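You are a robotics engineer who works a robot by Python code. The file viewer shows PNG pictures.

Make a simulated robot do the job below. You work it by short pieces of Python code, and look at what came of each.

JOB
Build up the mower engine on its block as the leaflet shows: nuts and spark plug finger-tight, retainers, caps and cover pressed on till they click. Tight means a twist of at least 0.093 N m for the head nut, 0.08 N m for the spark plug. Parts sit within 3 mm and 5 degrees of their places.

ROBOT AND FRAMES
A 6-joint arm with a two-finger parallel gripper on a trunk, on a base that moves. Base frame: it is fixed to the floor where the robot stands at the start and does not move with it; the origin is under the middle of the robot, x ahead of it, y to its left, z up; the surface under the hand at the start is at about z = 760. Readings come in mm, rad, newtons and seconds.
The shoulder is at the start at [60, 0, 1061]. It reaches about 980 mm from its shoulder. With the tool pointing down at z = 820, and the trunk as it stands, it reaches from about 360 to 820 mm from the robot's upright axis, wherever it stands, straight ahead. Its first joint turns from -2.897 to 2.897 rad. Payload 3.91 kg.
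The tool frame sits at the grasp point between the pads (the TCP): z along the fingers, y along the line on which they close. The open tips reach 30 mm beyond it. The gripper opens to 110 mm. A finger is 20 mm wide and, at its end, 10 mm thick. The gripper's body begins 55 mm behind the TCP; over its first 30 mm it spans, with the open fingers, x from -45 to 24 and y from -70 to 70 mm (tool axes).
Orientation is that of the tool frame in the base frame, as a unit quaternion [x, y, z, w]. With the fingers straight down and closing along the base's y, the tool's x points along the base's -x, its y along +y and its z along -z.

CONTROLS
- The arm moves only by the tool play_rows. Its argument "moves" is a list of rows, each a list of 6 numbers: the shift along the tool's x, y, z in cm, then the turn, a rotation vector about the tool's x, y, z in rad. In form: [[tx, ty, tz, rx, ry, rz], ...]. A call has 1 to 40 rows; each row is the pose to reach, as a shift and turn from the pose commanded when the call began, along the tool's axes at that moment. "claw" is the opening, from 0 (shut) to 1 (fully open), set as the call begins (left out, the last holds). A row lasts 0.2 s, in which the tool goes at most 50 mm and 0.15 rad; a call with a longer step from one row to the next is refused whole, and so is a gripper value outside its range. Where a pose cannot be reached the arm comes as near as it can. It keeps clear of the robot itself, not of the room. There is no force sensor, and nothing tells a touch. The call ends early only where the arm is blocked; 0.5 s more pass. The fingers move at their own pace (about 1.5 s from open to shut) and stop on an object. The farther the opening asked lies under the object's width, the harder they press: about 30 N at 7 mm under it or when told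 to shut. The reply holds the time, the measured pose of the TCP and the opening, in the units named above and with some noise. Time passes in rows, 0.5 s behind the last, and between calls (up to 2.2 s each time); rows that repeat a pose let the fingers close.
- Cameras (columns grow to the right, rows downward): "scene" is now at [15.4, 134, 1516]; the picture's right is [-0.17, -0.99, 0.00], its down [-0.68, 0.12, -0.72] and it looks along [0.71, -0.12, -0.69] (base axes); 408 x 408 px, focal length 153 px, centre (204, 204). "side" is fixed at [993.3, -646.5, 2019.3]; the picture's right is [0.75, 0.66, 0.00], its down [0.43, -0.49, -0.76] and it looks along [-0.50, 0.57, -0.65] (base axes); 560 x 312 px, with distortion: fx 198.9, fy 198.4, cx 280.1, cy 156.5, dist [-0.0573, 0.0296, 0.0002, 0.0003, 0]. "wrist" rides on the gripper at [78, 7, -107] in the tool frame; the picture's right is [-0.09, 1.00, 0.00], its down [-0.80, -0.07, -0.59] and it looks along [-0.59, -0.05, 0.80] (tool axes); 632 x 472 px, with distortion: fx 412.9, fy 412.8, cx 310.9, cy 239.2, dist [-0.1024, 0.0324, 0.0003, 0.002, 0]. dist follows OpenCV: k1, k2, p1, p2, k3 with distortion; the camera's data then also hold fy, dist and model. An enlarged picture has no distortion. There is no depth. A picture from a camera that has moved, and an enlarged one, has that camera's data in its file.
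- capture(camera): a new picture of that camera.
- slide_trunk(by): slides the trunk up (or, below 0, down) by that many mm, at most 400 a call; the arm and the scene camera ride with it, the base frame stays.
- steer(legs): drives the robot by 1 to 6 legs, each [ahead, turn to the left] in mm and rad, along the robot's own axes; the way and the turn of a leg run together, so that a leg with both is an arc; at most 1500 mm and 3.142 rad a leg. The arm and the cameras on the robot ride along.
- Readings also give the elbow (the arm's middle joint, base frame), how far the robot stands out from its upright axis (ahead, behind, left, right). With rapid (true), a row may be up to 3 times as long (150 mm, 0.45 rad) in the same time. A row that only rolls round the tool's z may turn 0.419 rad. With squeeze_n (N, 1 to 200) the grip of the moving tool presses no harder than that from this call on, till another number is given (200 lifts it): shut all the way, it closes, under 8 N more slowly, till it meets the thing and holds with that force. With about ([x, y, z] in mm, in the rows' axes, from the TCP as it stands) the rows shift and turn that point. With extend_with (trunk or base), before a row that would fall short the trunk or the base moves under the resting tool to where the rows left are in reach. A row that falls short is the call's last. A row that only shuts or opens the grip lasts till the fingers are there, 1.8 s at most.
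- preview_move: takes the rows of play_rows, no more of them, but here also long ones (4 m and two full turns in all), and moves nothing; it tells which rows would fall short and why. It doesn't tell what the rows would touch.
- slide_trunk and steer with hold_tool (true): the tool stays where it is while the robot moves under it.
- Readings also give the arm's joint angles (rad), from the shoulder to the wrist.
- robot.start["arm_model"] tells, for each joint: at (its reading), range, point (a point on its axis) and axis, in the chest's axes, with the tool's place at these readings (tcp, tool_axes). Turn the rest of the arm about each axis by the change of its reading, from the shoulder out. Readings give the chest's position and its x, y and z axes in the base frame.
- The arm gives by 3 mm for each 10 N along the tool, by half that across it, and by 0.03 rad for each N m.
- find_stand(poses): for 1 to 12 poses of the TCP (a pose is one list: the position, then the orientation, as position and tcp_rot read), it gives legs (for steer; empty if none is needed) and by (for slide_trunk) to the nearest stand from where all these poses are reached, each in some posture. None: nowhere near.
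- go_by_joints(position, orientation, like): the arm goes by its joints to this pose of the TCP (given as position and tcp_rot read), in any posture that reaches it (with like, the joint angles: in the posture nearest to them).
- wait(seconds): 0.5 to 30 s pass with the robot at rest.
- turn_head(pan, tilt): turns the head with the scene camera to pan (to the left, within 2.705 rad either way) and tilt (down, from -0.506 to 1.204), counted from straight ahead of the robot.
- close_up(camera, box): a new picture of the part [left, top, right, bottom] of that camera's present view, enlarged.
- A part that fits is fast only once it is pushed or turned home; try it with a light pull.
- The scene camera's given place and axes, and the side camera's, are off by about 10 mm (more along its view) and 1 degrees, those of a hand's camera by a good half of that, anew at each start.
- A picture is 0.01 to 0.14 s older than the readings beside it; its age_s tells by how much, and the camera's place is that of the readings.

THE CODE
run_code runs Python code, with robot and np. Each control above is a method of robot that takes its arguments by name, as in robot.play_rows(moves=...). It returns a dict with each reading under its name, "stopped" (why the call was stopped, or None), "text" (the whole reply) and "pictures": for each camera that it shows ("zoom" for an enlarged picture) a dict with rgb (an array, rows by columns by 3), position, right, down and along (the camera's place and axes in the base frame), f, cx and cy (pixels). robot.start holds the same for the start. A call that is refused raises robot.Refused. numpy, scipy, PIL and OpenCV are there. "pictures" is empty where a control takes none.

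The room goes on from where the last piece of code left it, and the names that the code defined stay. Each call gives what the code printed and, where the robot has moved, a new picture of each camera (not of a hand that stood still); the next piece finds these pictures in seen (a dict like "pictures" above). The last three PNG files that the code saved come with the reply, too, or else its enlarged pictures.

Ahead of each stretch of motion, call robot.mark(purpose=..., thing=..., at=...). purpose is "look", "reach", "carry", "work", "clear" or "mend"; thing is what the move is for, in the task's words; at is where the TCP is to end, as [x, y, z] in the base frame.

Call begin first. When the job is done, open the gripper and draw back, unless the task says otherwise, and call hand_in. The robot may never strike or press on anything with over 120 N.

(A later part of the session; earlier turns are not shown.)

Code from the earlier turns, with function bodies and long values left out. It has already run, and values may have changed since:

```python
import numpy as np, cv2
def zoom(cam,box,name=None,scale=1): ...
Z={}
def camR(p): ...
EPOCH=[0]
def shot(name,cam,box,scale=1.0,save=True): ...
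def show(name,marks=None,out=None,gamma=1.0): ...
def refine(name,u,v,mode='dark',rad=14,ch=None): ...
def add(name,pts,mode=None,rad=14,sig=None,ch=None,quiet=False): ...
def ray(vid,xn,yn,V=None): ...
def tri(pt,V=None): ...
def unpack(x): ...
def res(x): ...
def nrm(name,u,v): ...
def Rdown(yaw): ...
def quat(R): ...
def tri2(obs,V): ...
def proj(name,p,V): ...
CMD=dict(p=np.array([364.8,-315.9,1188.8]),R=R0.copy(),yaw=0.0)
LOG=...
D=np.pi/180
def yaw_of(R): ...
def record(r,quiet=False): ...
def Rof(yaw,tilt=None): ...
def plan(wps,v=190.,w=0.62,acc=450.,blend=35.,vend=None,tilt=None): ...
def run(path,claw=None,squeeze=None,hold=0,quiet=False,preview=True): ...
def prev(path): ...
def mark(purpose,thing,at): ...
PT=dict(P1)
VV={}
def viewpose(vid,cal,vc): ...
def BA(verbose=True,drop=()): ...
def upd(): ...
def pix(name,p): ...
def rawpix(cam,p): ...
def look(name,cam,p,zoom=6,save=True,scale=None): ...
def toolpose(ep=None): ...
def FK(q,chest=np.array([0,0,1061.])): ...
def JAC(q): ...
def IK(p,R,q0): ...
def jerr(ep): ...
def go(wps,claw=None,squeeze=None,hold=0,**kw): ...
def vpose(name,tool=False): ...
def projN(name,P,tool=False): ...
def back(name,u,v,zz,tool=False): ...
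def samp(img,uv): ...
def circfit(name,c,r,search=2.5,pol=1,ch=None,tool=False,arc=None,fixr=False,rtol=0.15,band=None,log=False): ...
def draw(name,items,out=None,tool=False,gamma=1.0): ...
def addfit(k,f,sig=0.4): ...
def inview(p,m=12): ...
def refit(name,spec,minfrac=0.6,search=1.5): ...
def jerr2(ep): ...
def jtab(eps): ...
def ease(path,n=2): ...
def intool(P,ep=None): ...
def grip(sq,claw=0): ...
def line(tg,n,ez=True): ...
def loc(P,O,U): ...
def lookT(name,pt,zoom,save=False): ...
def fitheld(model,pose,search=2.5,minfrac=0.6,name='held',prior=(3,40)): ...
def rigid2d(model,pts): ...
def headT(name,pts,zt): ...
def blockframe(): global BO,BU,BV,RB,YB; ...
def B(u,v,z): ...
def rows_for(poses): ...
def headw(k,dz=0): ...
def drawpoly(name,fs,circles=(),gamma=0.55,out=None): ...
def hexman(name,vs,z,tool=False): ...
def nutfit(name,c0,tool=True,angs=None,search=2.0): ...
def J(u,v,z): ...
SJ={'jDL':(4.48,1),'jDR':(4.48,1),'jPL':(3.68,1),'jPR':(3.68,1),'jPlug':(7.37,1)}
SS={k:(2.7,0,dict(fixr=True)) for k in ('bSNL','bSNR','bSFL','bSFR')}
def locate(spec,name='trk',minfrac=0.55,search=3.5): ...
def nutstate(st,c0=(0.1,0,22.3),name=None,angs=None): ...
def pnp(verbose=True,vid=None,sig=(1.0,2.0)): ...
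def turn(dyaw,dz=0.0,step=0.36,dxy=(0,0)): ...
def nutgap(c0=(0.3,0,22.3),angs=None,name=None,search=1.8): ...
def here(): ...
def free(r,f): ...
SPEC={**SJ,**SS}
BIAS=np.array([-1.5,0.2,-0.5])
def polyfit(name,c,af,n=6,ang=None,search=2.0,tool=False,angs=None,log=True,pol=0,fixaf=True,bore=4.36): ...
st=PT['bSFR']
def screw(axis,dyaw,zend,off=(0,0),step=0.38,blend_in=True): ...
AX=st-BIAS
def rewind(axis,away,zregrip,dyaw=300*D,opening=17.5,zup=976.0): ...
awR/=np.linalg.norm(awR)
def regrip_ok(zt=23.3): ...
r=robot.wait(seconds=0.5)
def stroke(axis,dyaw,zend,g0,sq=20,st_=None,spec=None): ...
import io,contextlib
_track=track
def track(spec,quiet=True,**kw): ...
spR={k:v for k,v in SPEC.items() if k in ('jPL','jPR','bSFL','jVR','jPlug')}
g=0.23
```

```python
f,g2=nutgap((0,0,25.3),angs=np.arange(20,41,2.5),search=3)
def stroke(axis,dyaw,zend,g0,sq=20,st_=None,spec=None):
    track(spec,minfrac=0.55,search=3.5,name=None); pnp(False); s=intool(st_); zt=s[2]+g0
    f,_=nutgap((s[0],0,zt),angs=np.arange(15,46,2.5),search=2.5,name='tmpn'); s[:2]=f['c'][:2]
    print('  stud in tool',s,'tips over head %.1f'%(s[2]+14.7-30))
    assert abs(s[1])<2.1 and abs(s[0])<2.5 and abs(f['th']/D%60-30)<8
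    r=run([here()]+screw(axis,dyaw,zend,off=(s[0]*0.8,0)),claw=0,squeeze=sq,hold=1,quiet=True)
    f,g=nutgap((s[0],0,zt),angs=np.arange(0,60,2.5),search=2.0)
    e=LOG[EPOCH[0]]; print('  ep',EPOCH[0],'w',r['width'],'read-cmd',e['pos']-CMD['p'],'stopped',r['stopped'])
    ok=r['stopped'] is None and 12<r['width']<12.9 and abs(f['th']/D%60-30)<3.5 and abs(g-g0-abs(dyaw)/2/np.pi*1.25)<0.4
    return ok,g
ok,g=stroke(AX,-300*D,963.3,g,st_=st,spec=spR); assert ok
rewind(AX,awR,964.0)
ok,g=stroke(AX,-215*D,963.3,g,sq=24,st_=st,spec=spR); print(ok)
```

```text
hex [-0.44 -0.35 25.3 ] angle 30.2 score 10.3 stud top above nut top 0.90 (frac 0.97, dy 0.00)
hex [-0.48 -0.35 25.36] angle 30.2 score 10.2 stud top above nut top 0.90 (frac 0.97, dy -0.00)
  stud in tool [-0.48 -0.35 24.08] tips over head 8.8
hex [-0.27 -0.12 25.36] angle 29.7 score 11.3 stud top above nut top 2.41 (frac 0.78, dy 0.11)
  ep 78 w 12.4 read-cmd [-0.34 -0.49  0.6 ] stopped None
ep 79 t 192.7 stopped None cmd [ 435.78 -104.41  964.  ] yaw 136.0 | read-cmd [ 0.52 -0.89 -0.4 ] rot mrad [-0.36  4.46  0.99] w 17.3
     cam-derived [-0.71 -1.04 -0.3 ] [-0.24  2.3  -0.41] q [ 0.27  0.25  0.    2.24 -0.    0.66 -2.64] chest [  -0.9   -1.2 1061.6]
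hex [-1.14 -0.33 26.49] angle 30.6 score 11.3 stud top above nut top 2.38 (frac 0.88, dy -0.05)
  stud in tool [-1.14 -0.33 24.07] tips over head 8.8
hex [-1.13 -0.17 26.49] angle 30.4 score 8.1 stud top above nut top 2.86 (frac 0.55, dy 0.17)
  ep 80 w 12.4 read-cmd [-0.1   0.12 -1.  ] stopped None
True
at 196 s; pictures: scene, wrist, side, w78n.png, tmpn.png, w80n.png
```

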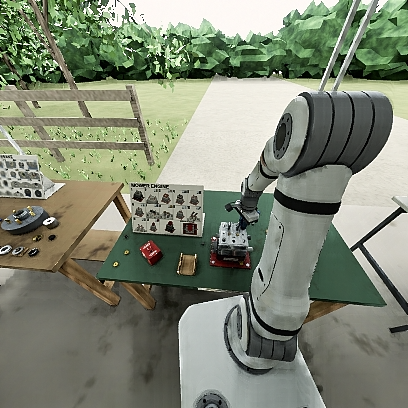

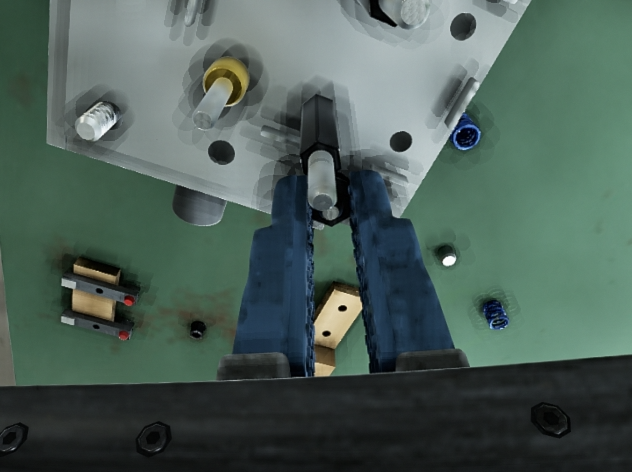

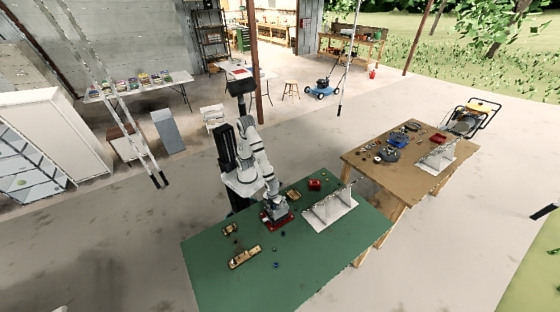

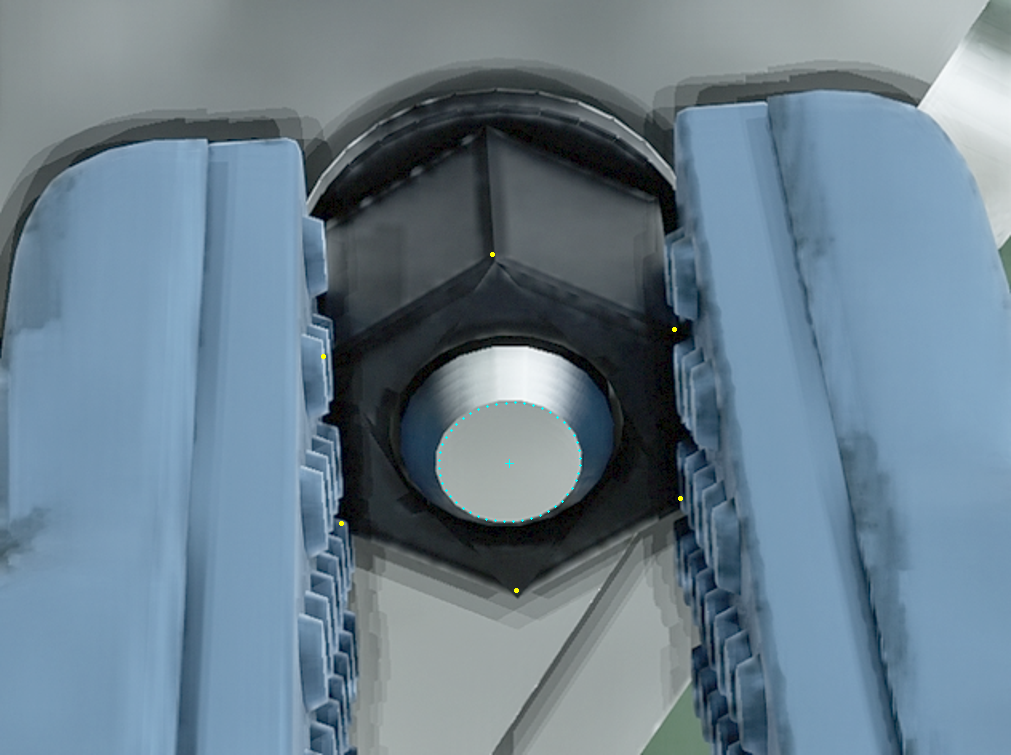

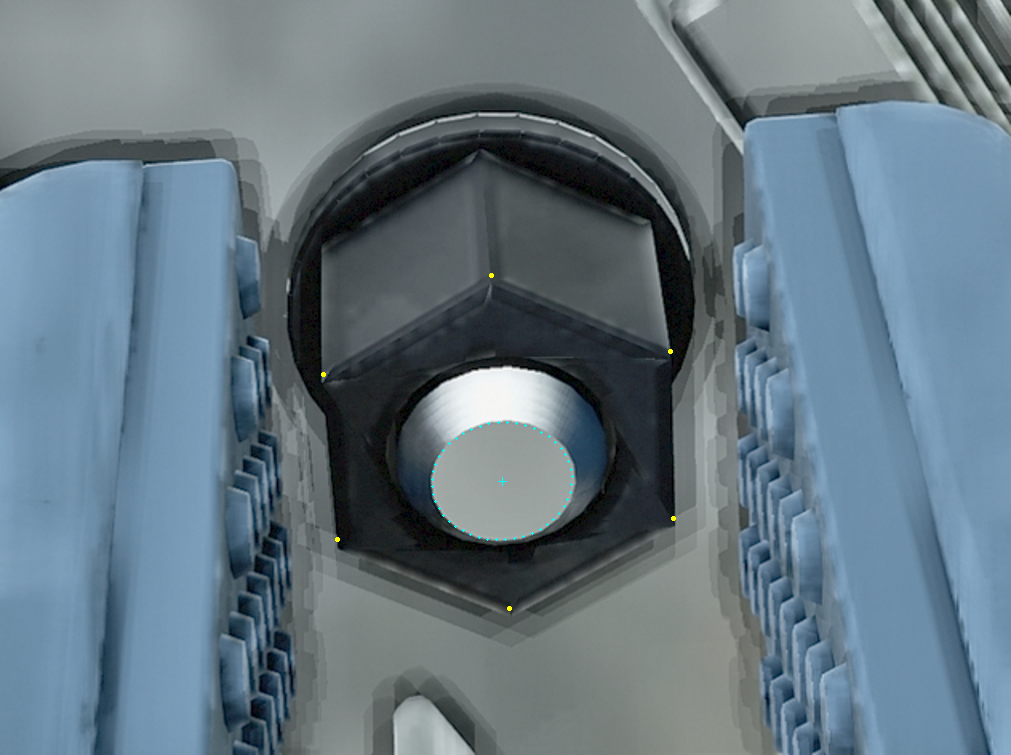

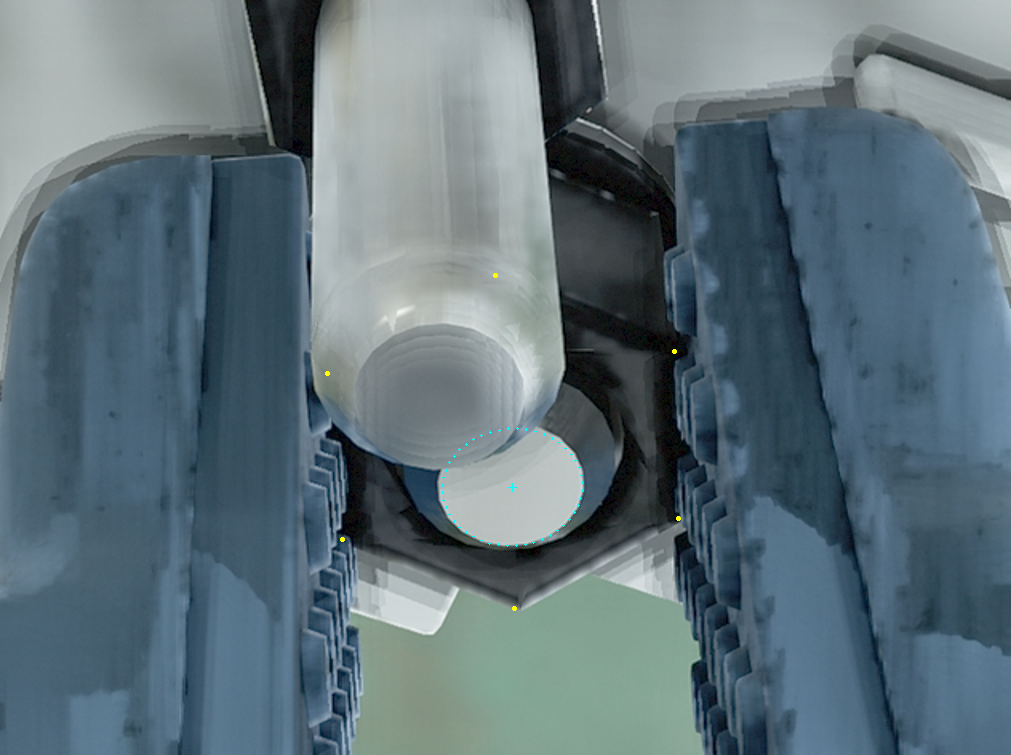

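```python
print(SJ, SS, SPEC)
from PIL import Image
p=robot.capture(camera='wrist')['pictures']['wrist']
Image.fromarray(p['rgb']).resize((1264,944),Image.LANCZOS).save('w80.png')
```

```text
{'jDL': (4.48, 1), 'jDR': (4.48, 1), 'jPL': (3.68, 1), 'jPR': (3.68, 1), 'jPlug': (7.37, 1)} {'bSNL': (2.7, 0, {'fixr': True}), 'bSNR': (2.7, 0, {'fixr': True}), 'bSFL': (2.7, 0, {'fixr': True}), 'bSFR': (2.7, 0, {'fixr': True})} {'jDL': (4.48, 1), 'jDR': (4.48, 1), 'jPL': (3.68, 1), 'jPR': (3.68, 1), 'jPlug': (7.37, 1), 'bSNR': (2.7, 0, {'fixr': True}), 'bSFL': (2.7, 0, {'fixr': True}), 'bSFR': (2.7, 0, {'fixr': True}), 'jRR': (2.05, 0, {'rtol': 0.1, 'search': 2.5}), 'jRL': (2.05, 0, {'rtol': 0.1, 'search': 2.5}), 'jVR': (2.05, 0, {'rtol': 0.1, 'search': 2.5}), 'jVL': (2.05, 0, {'rtol': 0.1, 'search': 2.5})}
at 196 s; pictures: w80.png
```

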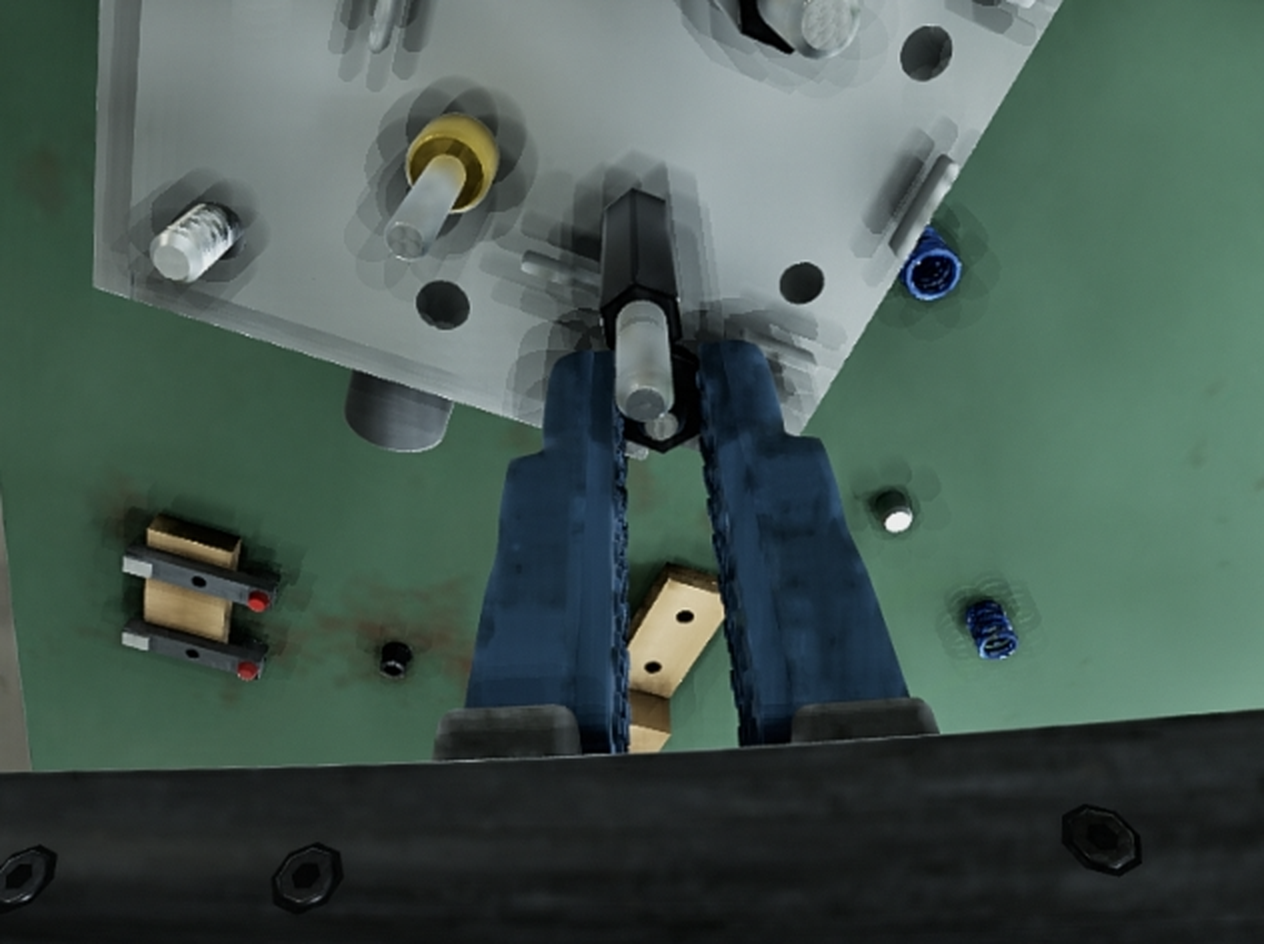

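```python
shot('w80r','wrist',[50,250,155,350],1.6)
shot('w80c','wrist',[145,290,250,369],1.6)
shot('w80s','wrist',[420,235,530,340],1.6)
shot('w80t','wrist',[415,95,520,174],1.6,save=False)
print(Z['w80r']['rgb'].shape,Z['w80s']['rgb'].shape)
```

```text
(472, 632, 3) (472, 632, 3)
at 196 s; pictures: w80r.png, w80c.png, w80s.png
```

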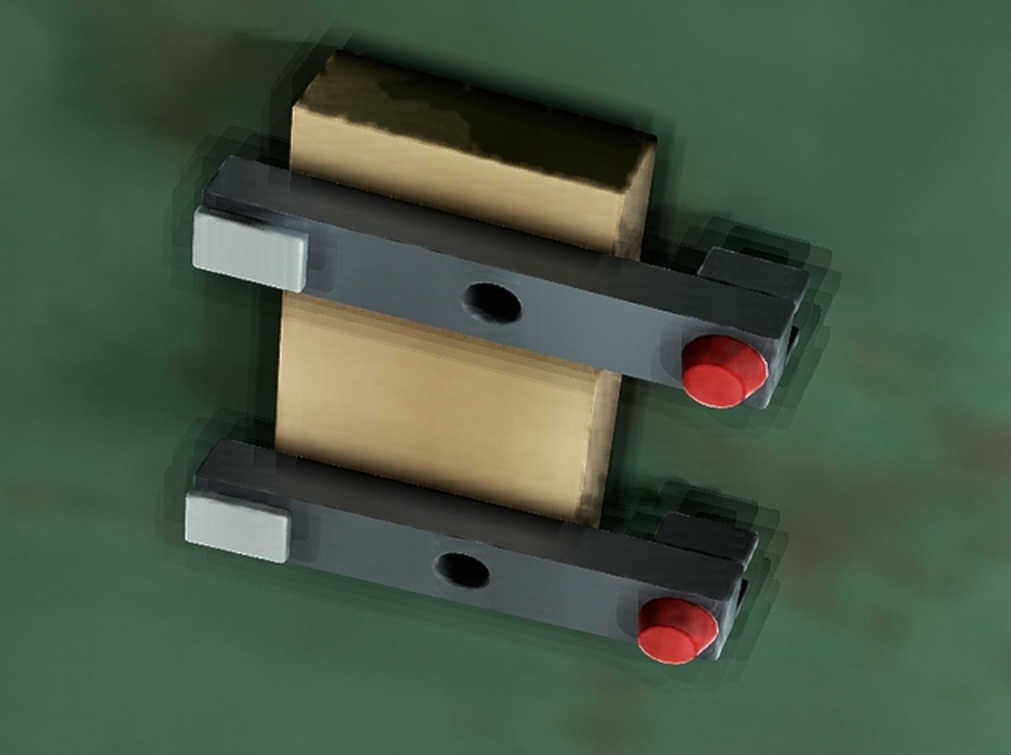

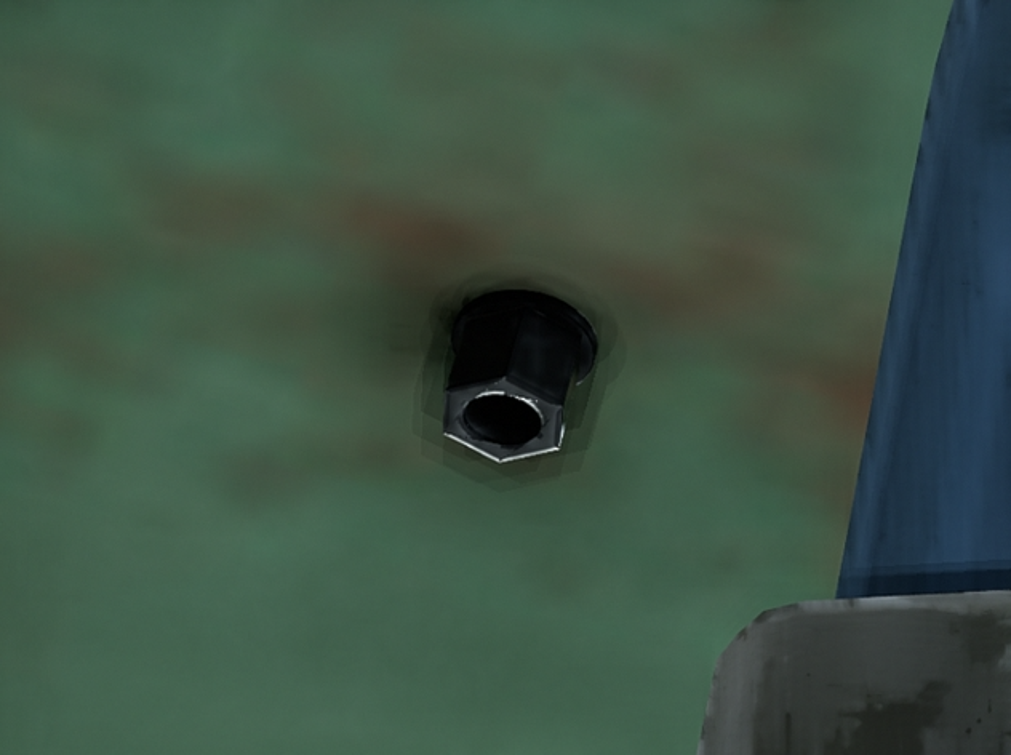

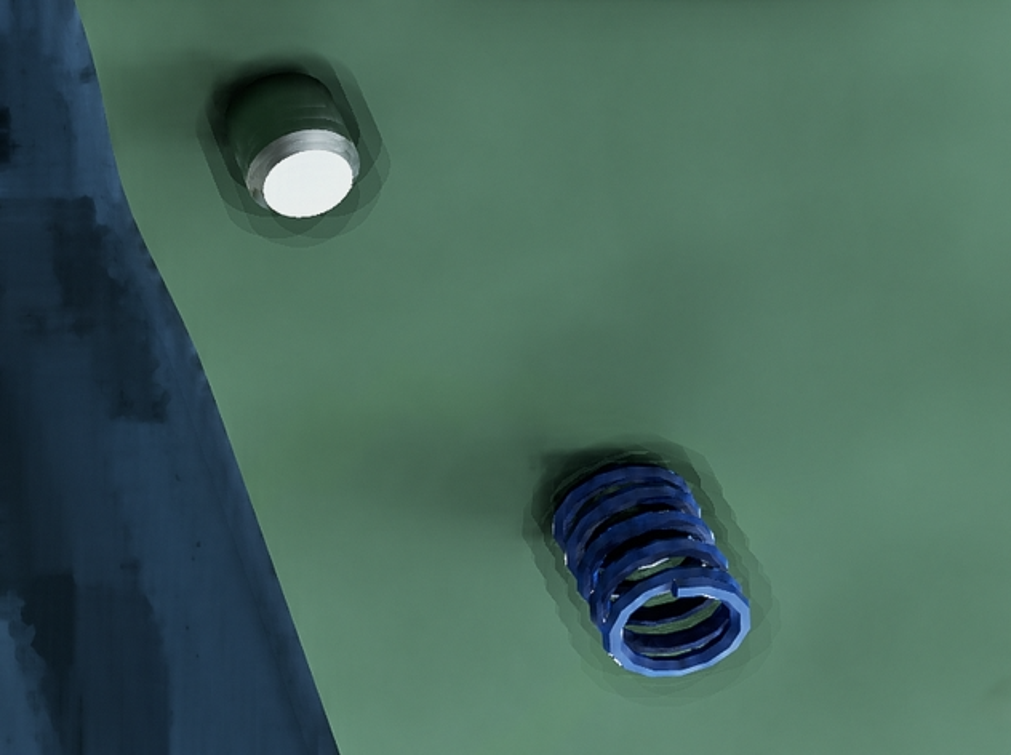

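```python
upd()
print(hexman('w80c',[(447,392),(503,376),(563,405),(560,449),(501,461),(444,433)],771.5))
for k,(u,v) in dict(r1h=(493,302),r2h=(462,569),r1b=(716,384),r2b=(668,644),r1p=(250,249),r2p=(237,526)).items():
    print(k,[back('w80r',u,v,z) for z in (780,785,790)])
print(back('w80s',307,183,772.3),back('w80s',678,631,784))
mark('work','head nut',[AX[0],AX[1],963])
r=run(screw(AX,-32*D,963.3,off=(-0.9,0),step=0.2),hold=1)
f,g=nutgap((-0.9,0,23.5),angs=np.arange(0,60,2.5),search=2.0)
```

```text
(array([ 337.98, -378.32,  771.5 ]), np.float64(0.9650649847954665), np.float64(12.81949766311227))
r1h [array([ 251.49, -316.91,  780.  ]), array([ 254.59, -311.68,  785.  ]), array([ 257.69, -306.45,  790.  ])]
r2h [array([ 236.89, -369.53,  780.  ]), array([ 240.26, -363.33,  785.  ]), array([ 243.62, -357.14,  790.  ])]
r1b [array([ 277.3 , -328.87,  780.  ]), array([ 279.93, -323.42,  785.  ]), array([ 282.55, -317.97,  790.  ])]
r2b [array([ 262.34, -382.53,  780.  ]), array([ 265.24, -376.1 ,  785.  ]), array([ 268.14, -369.67,  790.  ])]
r1p [array([ 223.13, -310.83,  780.  ]), array([ 226.74, -305.72,  785.  ]), array([ 230.36, -300.6 ,  790.  ])]
r2p [array([ 208.41, -363.94,  780.  ]), array([ 212.29, -357.85,  785.  ]), array([ 216.18, -351.75,  790.  ])]
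[ 568.16 -250.98  772.3 ] [ 637.8  -314.24  784.  ]
ep 81 t 197.2 stopped None cmd [ 436.1  -103.57  963.3 ] yaw -111.0 | read-cmd [-0.5  -0.23 -1.1 ] rot mrad [1.65 1.13 1.12] w 13.0
     cam-derived [-2.11 -1.15 -0.51] [0.35 0.36 0.31] q [0.27 0.25 0.   2.24 0.   0.65 1.67] chest [  -1.1   -1.1 1061.6]
hex [ 1.26 -0.08 23.5 ] angle 20.3 score 11.8 stud top above nut top 2.92 (frac 0.96, dy 0.01)
at 197 s; pictures: scene, wrist, side, w81n.png
```

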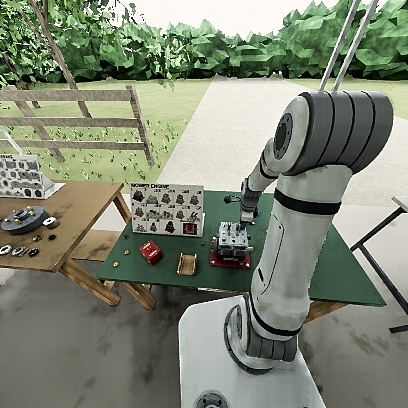

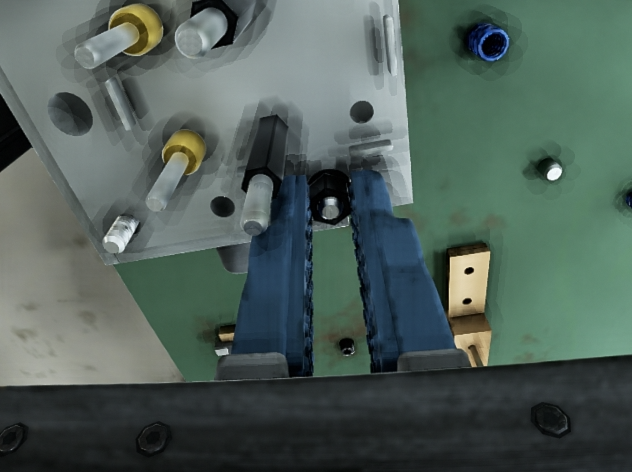

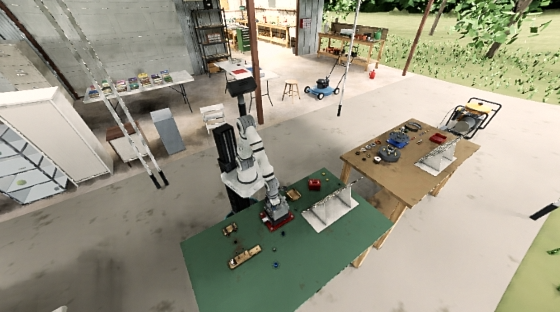

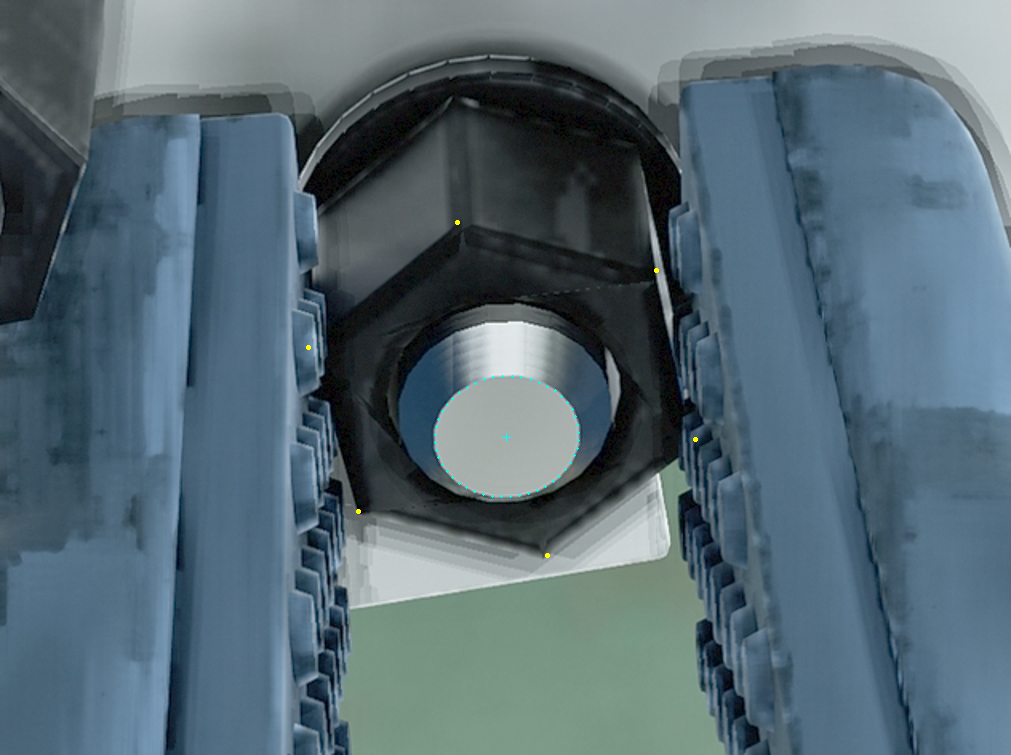

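```python
shot('w81t','wrist',[435,5,540,84],1.6,save=False); shot('w81c','wrist',[500,130,605,209],1.6,save=False)
PT['nutC']=np.array([338.0,-378.3,771.5])
c=CMD['p'].copy(); tg=np.array([338.0,-378.3,835])-BIAS
pa=[here()]+ease(plan([([c[0],c[1],1045],None),([tg[0]+10,tg[1]+40,1000],10*D),(tg,25.3*D)],blend=[25,60],w=0.70),2)
print(len(pa),prev(pa))
mark('reach','head nut',tg)
r=run(pa,claw=18,hold=1)
look('w82c','wrist',PT['nutC'],6)
```

```text
26 every row is in reach
ep 82 t 203.2 stopped None cmd [ 339.5 -378.5  835.5] yaw 25.3 | read-cmd [-0.3  0.2 -1. ] rot mrad [ 0.    0.   -4.01] w 17.8
     cam-derived [ 0.59 -0.39 -0.37] [-1.87  1.65 -3.86] q [ 0.93  0.65  0.    2.03 -0.    0.46 -1.37] chest [  -0.9   -1.2 1061.6]
at 203 s; pictures: scene, wrist, side, w82c.png
```

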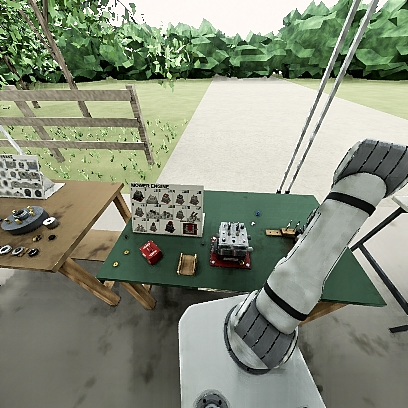

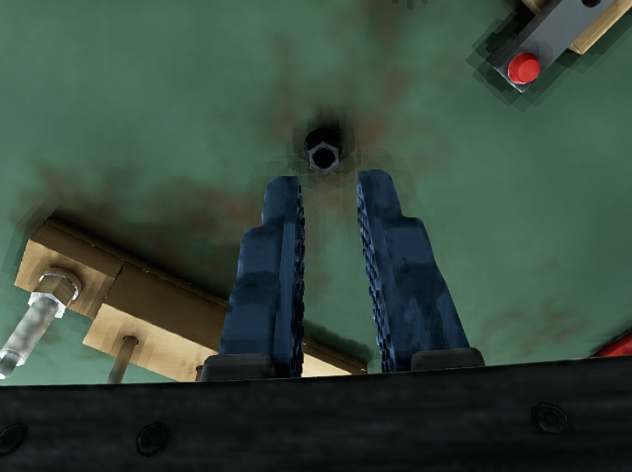

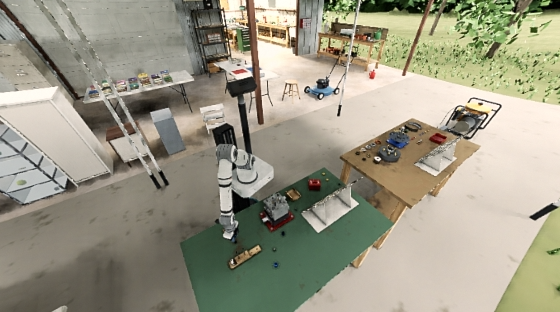

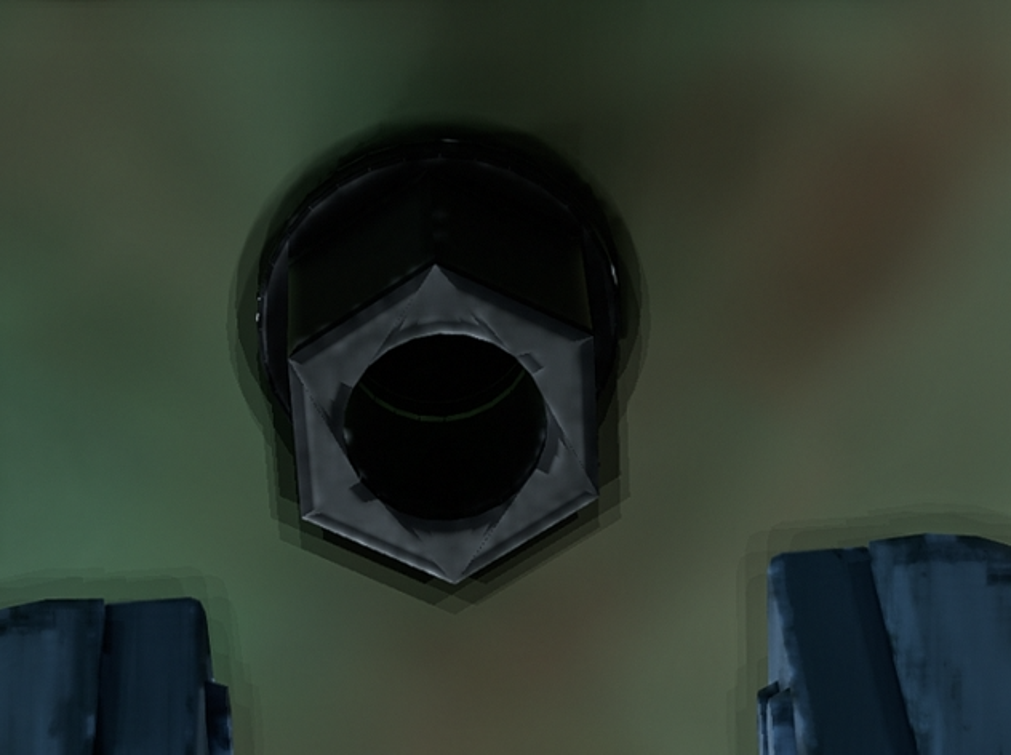

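```python
upd()
vs=[(289,355),(436,262),(594,336),(599,498),(456,585),(301,518)]
for z in (770,771.5,773): print(z,hexman('w82c',vs,z))
print(tri2([('w82c',446,426),('w80c',503,419)],VV))
f=nutfit('w82c',hexman('w82c',vs,771.5)[0],tool=False); print(f['c'],f['th']/D,f['af'])
print(intool(f['c']), toolpose()[0]-CMD['p'])
shot('w82p','wrist',[0,250,175,381],1.6); shot('w82r','wrist',[480,0,632,113],1.6)
```

```text
770 (array([ 341.52, -379.55,  770.  ]), np.float64(0.9497939192449907), np.float64(13.127269992290811))
771.5 (array([ 340.87, -379.84,  771.5 ]), np.float64(0.94979391924499), np.float64(13.000198698363373))
773 (array([ 340.22, -380.14,  773.  ]), np.float64(0.9497939192449911), np.float64(12.873127404435918))
(array([ 339.21, -379.3 ,  771.62]), [1.55, 1.55])
[ 340.93 -379.84  771.5 ] 54.71819035136964 12.960542796109074
[-0.5  -1.15 63.63] [ 0.59 -0.39 -0.37]
at 203 s; pictures: w82p.png, w82r.png
```

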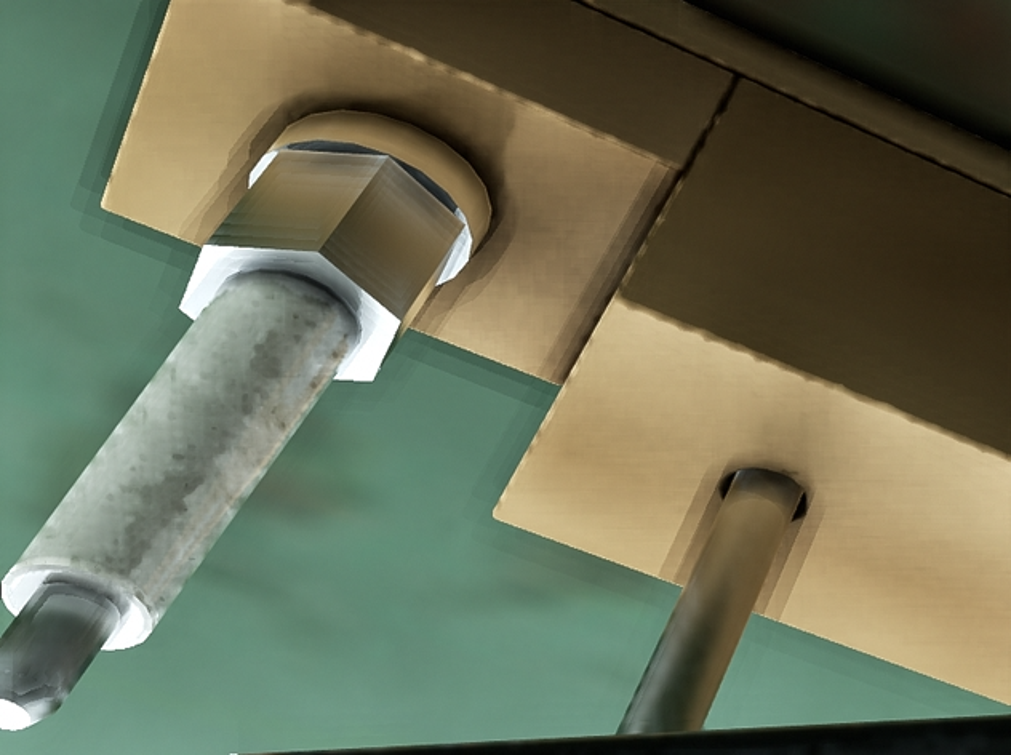

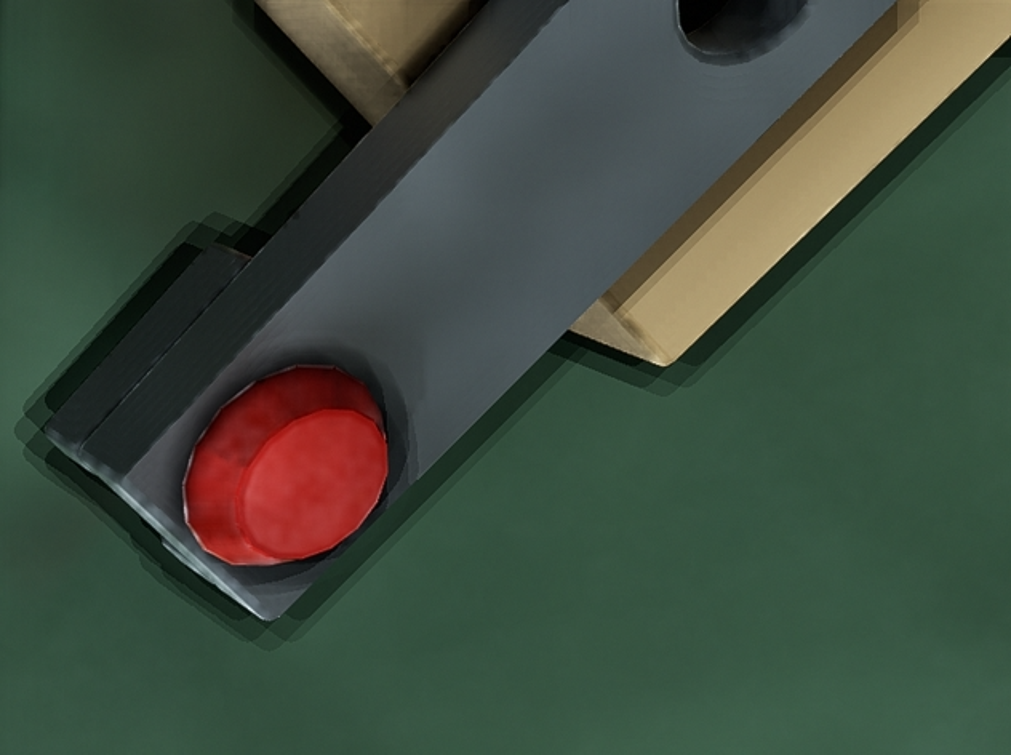

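```python
s=intool(f['c']); tg=CMD['p']+CMD['R']@np.array([0.7*s[0],0.7*s[1],s[2]-22.3])
mark('reach','head nut',tg)
r=run(ease(plan([(tg,24.9*D)],v=120),2),claw=22)
r=grip(20)
f=nutfit(lookT('w84n',[0,0,25],5.5) and 'w84n',(0,0,22.3)); print(f['c'],f['th']/D%60,f['af']); drawpoly('w84n',[f])
```

```text
ep 83 t 204.5 stopped None cmd [ 340.16 -379.08  794.17] yaw 24.9 | read-cmd [0.84 0.18 0.53] rot mrad [-0.43  1.95  2.97] w 22.0
     cam-derived [ 0.71  0.34 -0.05] [-0.48  2.23  1.78] q [ 0.93  0.75  0.    2.01 -0.    0.38 -1.37] chest [  -0.8   -1.2 1061.6]
ep 84 t 205.8 stopped None cmd [ 340.16 -379.08  794.17] yaw 24.9 | read-cmd [0.94 0.18 0.63] rot mrad [-0.43  1.95  2.97] w 12.5
     cam-derived [0.86 0.3  0.13] [-0.2   2.59  2.11] q [ 0.93  0.75  0.    2.01 -0.    0.38 -1.37] chest [  -0.8   -1.2 1061.6]
[ 0.44 -0.04 22.3 ] 29.442263822824454 13.059960181445863
at 206 s; pictures: scene, wrist, side, w84n.png
```

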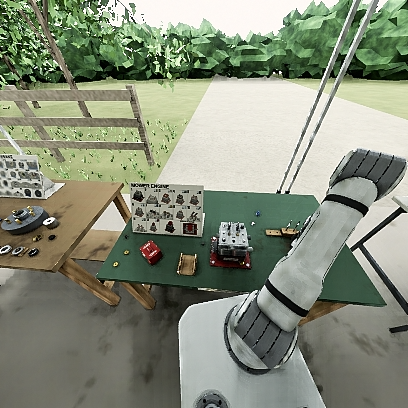

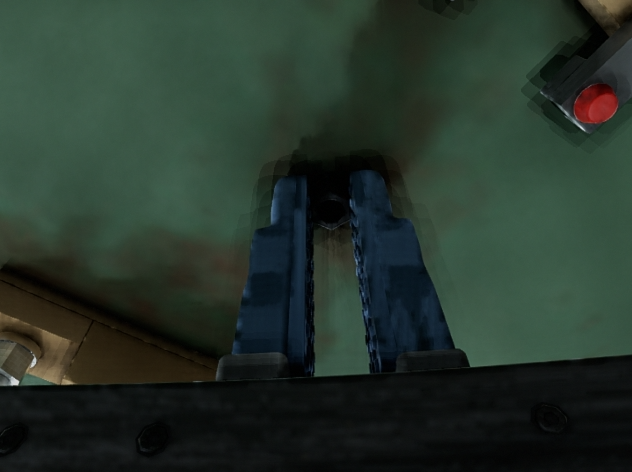

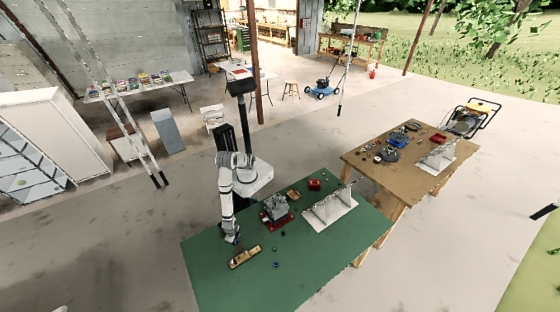

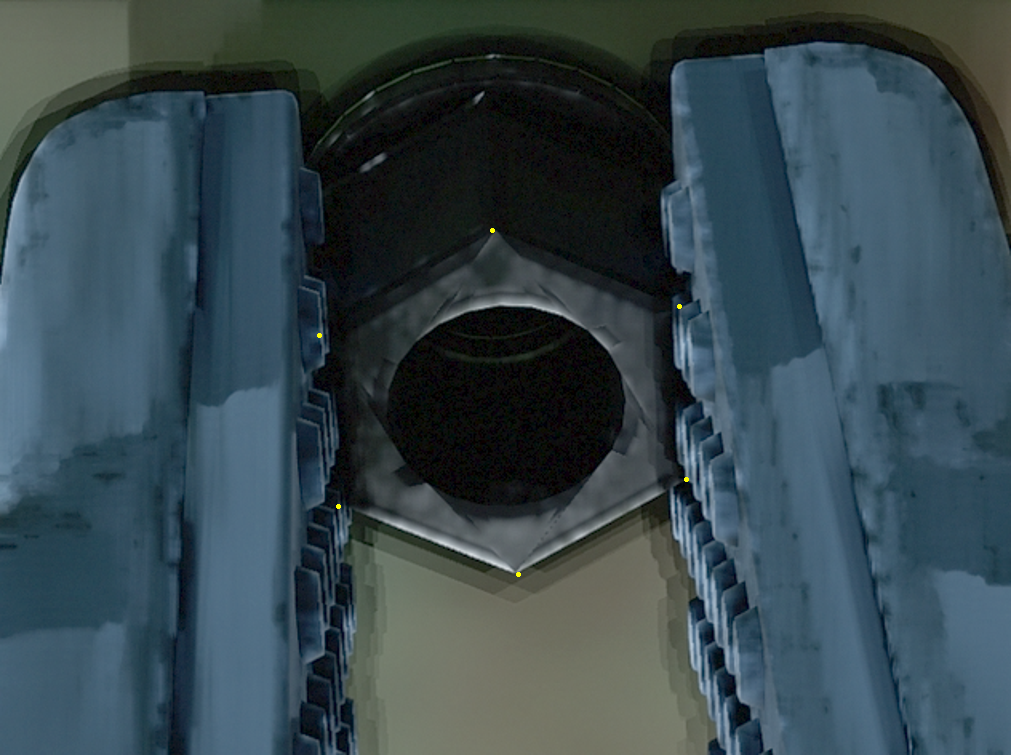

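```python
st=PT['bSNR'].copy(); print(st)
NT=np.array([0.44,0,22.3]); y=150*D
tg=st+np.array([0,0,34+4.5])-Rdown(y)@np.array([NT[0],NT[1],0])-BIAS
c=CMD['p'].copy()
pa=ease(plan([([c[0],c[1],860],None),([c[0]+8,c[1]+110,1008],80*D),([tg[0],tg[1],1008],y),(tg,y)],blend=[30,60,18],w=0.70),3)
print(len(pa),prev(pa))
mark('carry','head nut',tg)
r=run(pa,hold=1)
o=locate(SPEC,'w85j'); print(intool(st))
f=nutfit(lookT('w85n',[0,0,28],5.0) and 'w85n',NT); print(f['c'],f['th']/D%60,f['af']); 
draw('w85n',[(intool(st),2.7,True),(f['c'],4.36,True)])
```

```text
[358.99 -84.23 940.21]
23 every row is in reach
ep 85 t 210.7 stopped None cmd [360.11 -84.21 979.21] yaw 150.0 | read-cmd [-0.11 -1.39 -1.11] rot mrad [ 3.86 -1.04  1.62] w 12.5
     cam-derived [-1.81  0.07 -0.47] [ 4.05 -2.22  0.79] q [ 0.28  0.06  0.    2.44  0.01  0.64 -2.9 ] chest [  -0.9   -1.2 1061.6]
pnp {'jDL': 1.3, 'jDR': 1.3, 'jPlug': 0.4}
   true-cmd [-2.9  -0.7  -0.92] rot [ 2.15 -1.05 -8.8 ]
[ 1.19 -1.4  38.09]
[ 0.63 -0.22 22.3 ] 27.550756595649634 12.967092122248935
at 211 s; pictures: scene, wrist, side, w85j.png, w85n.png
```

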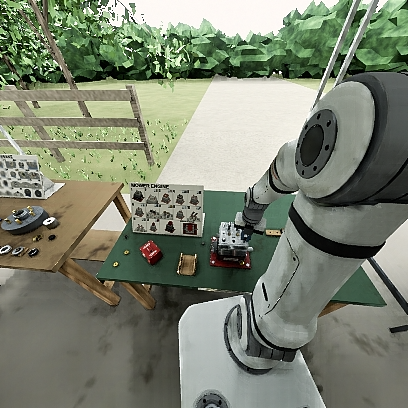

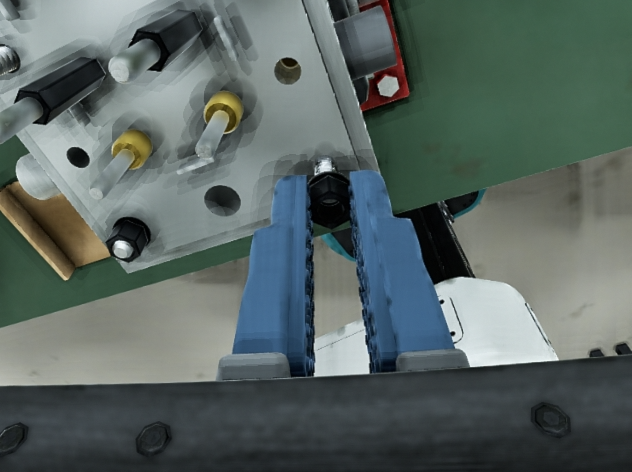

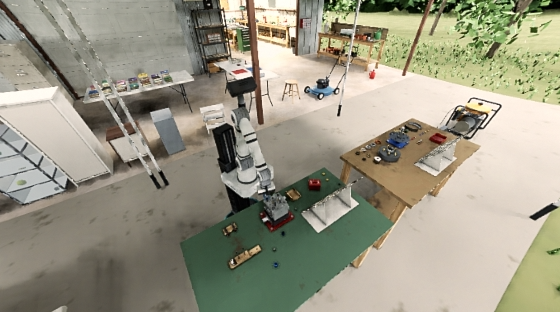

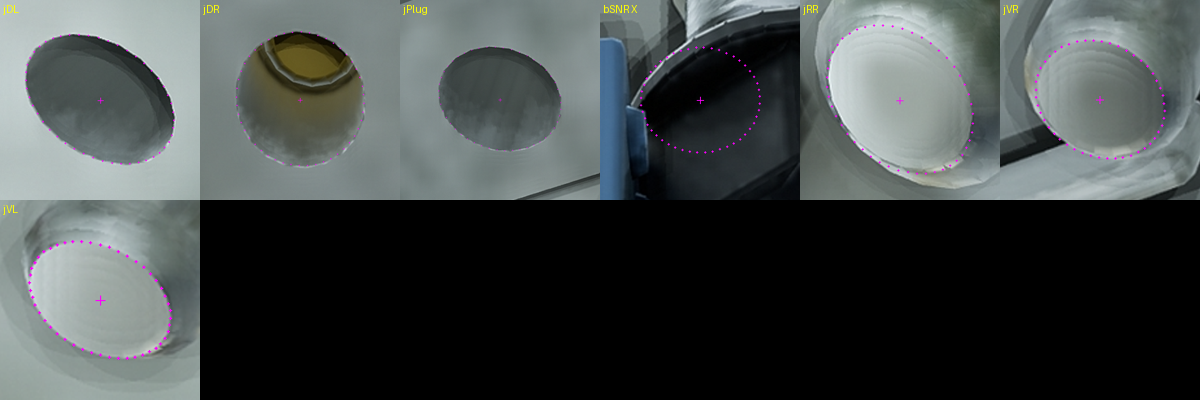

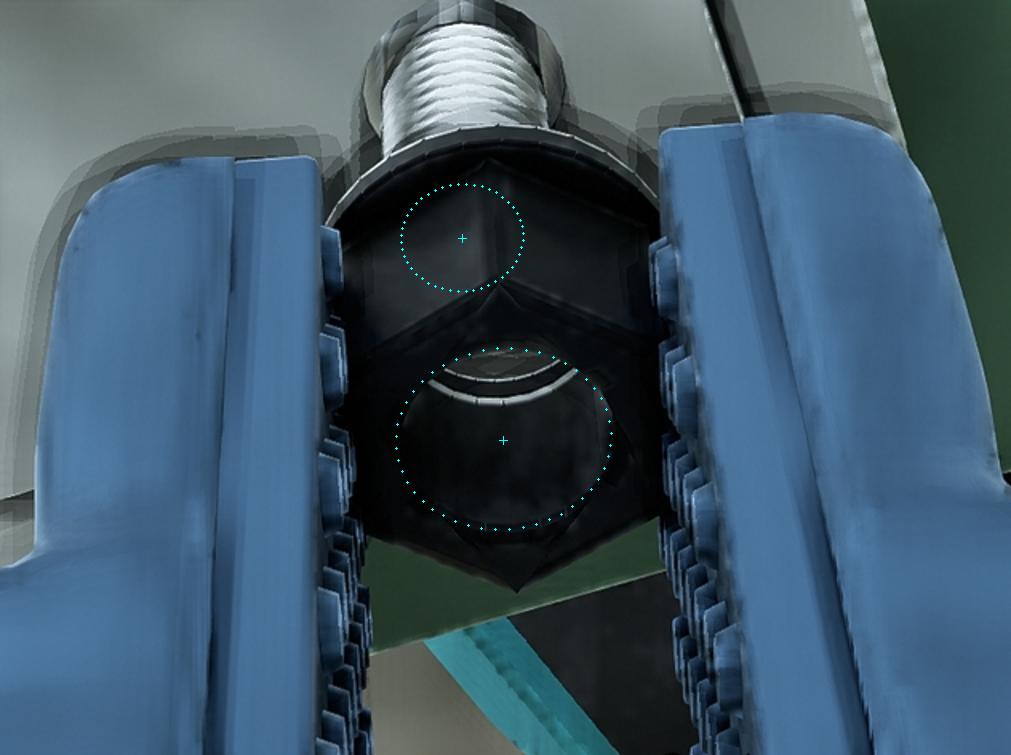

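```python
print(J(-38,-44,14.7),J(-38,44,14.7),PT['bSNL'], {k:PT[k] for k in ['jRR','jRL','jVR','jVL']}, J(25,-19,54.6),J(-4,-19,36.5),J(-4,19,36.5))
sp=dict(SPEC); sp.pop('bSNR'); sp['bSNL']=SS['bSNL']
o=locate(sp,'w85j'); print(intool(st))
lookT('w85s',[0,0,48],5.5)
b=J(-38,-44,0)
draw('w85s',[(intool(b),4.6,True),(intool(b),4.0,True),(intool(b+[0,0,6]),4.0,True)])
```

```text
[358.58 -84.45 940.22] [381.4    0.54 940.22] [381.56   0.76 940.22] {'jRR': array([425.9 , -76.64, 980.12]), 'jRL': array([435.76, -39.94, 980.12]), 'jVR': array([397.9 , -69.12, 962.02]), 'jVL': array([407.75, -32.42, 962.02])} [425.9  -76.64 980.12] [397.9  -69.12 962.02] [407.75 -32.42 962.02]
pnp {'jDL': 0.5, 'jDR': 1.1, 'jPlug': 0.3, 'bSNL': 0.9}
   true-cmd [-2.88 -0.62 -0.99] rot [ 2.12 -0.67 -9.78]
[ 1.23 -1.33 38.02]
at 211 s; pictures: w85j.png, w85s.png
```

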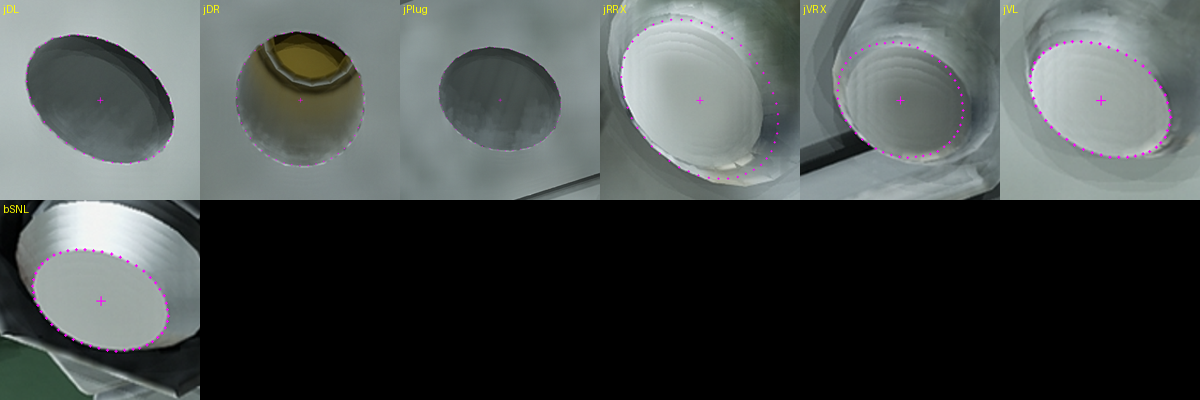

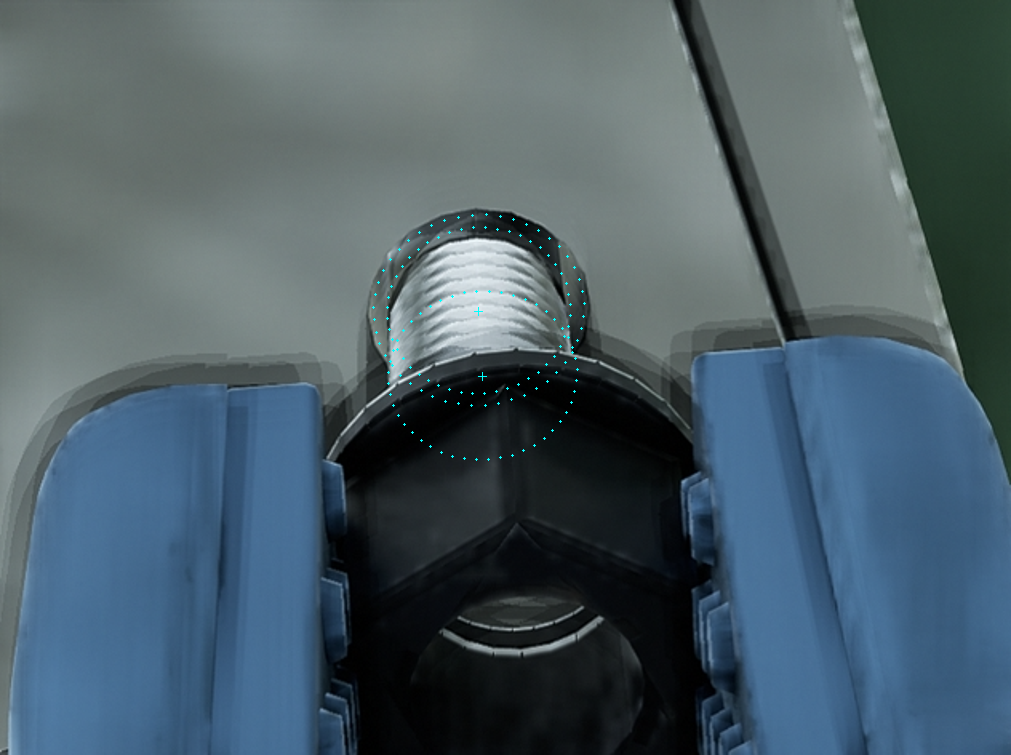

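```python
s=intool(st); d=CMD['R']@np.array([0.8*(s[0]-0.55),0.8*(s[1]+0.1),0]); c=CMD['p'].copy(); tl=CMD['tilt']
tg=c+d; tg[2]=965.6
mark('work','head nut',tg)
pa=[(c+d*a+np.array([0,0,(965.6-c[2])*b]),CMD['yaw'],tl) for a,b in [(0.7,0.04),(1,0.15),(1,0.35),(1,0.6),(1,0.85),(1,1)]]
r=run(pa,hold=1)
sp=dict(SJ); sp['bSNL']=SS['bSNL']
track(sp,minfrac=0.55,search=3.5,name=None); pnp(); print(intool(st))
f,g=nutgap((0.5,0,22.3),angs=np.arange(15,46,2.5))
```

```text
ep 86 t 212.4 stopped None cmd [361.08 -83.63 965.6 ] yaw 150.0 | read-cmd [-1.38 -0.17 -0.1 ] rot mrad [2.45 1.41 1.62] w 12.5
     cam-derived [-2.79  0.53 -0.49] [4.42 1.71 0.78] q [ 0.27  0.09  0.    2.46  0.    0.6  -2.9 ] chest [  -1.2   -1.2 1061.6]
pnp {'jDL': 0.4, 'jDR': 1.2, 'jPlug': 0.2, 'bSNL': 1.0}
   true-cmd [-3.66 -0.11 -0.72] rot [ 2.76  2.97 -9.95]
[ 1.71 -0.35 24.67]
hex [ 0.62 -0.01 22.3 ] angle 35.0 score 11.1 stud top above nut top -2.56 (frac 0.82, dy -0.03)
at 212 s; pictures: scene, wrist, side, w86n.png
```

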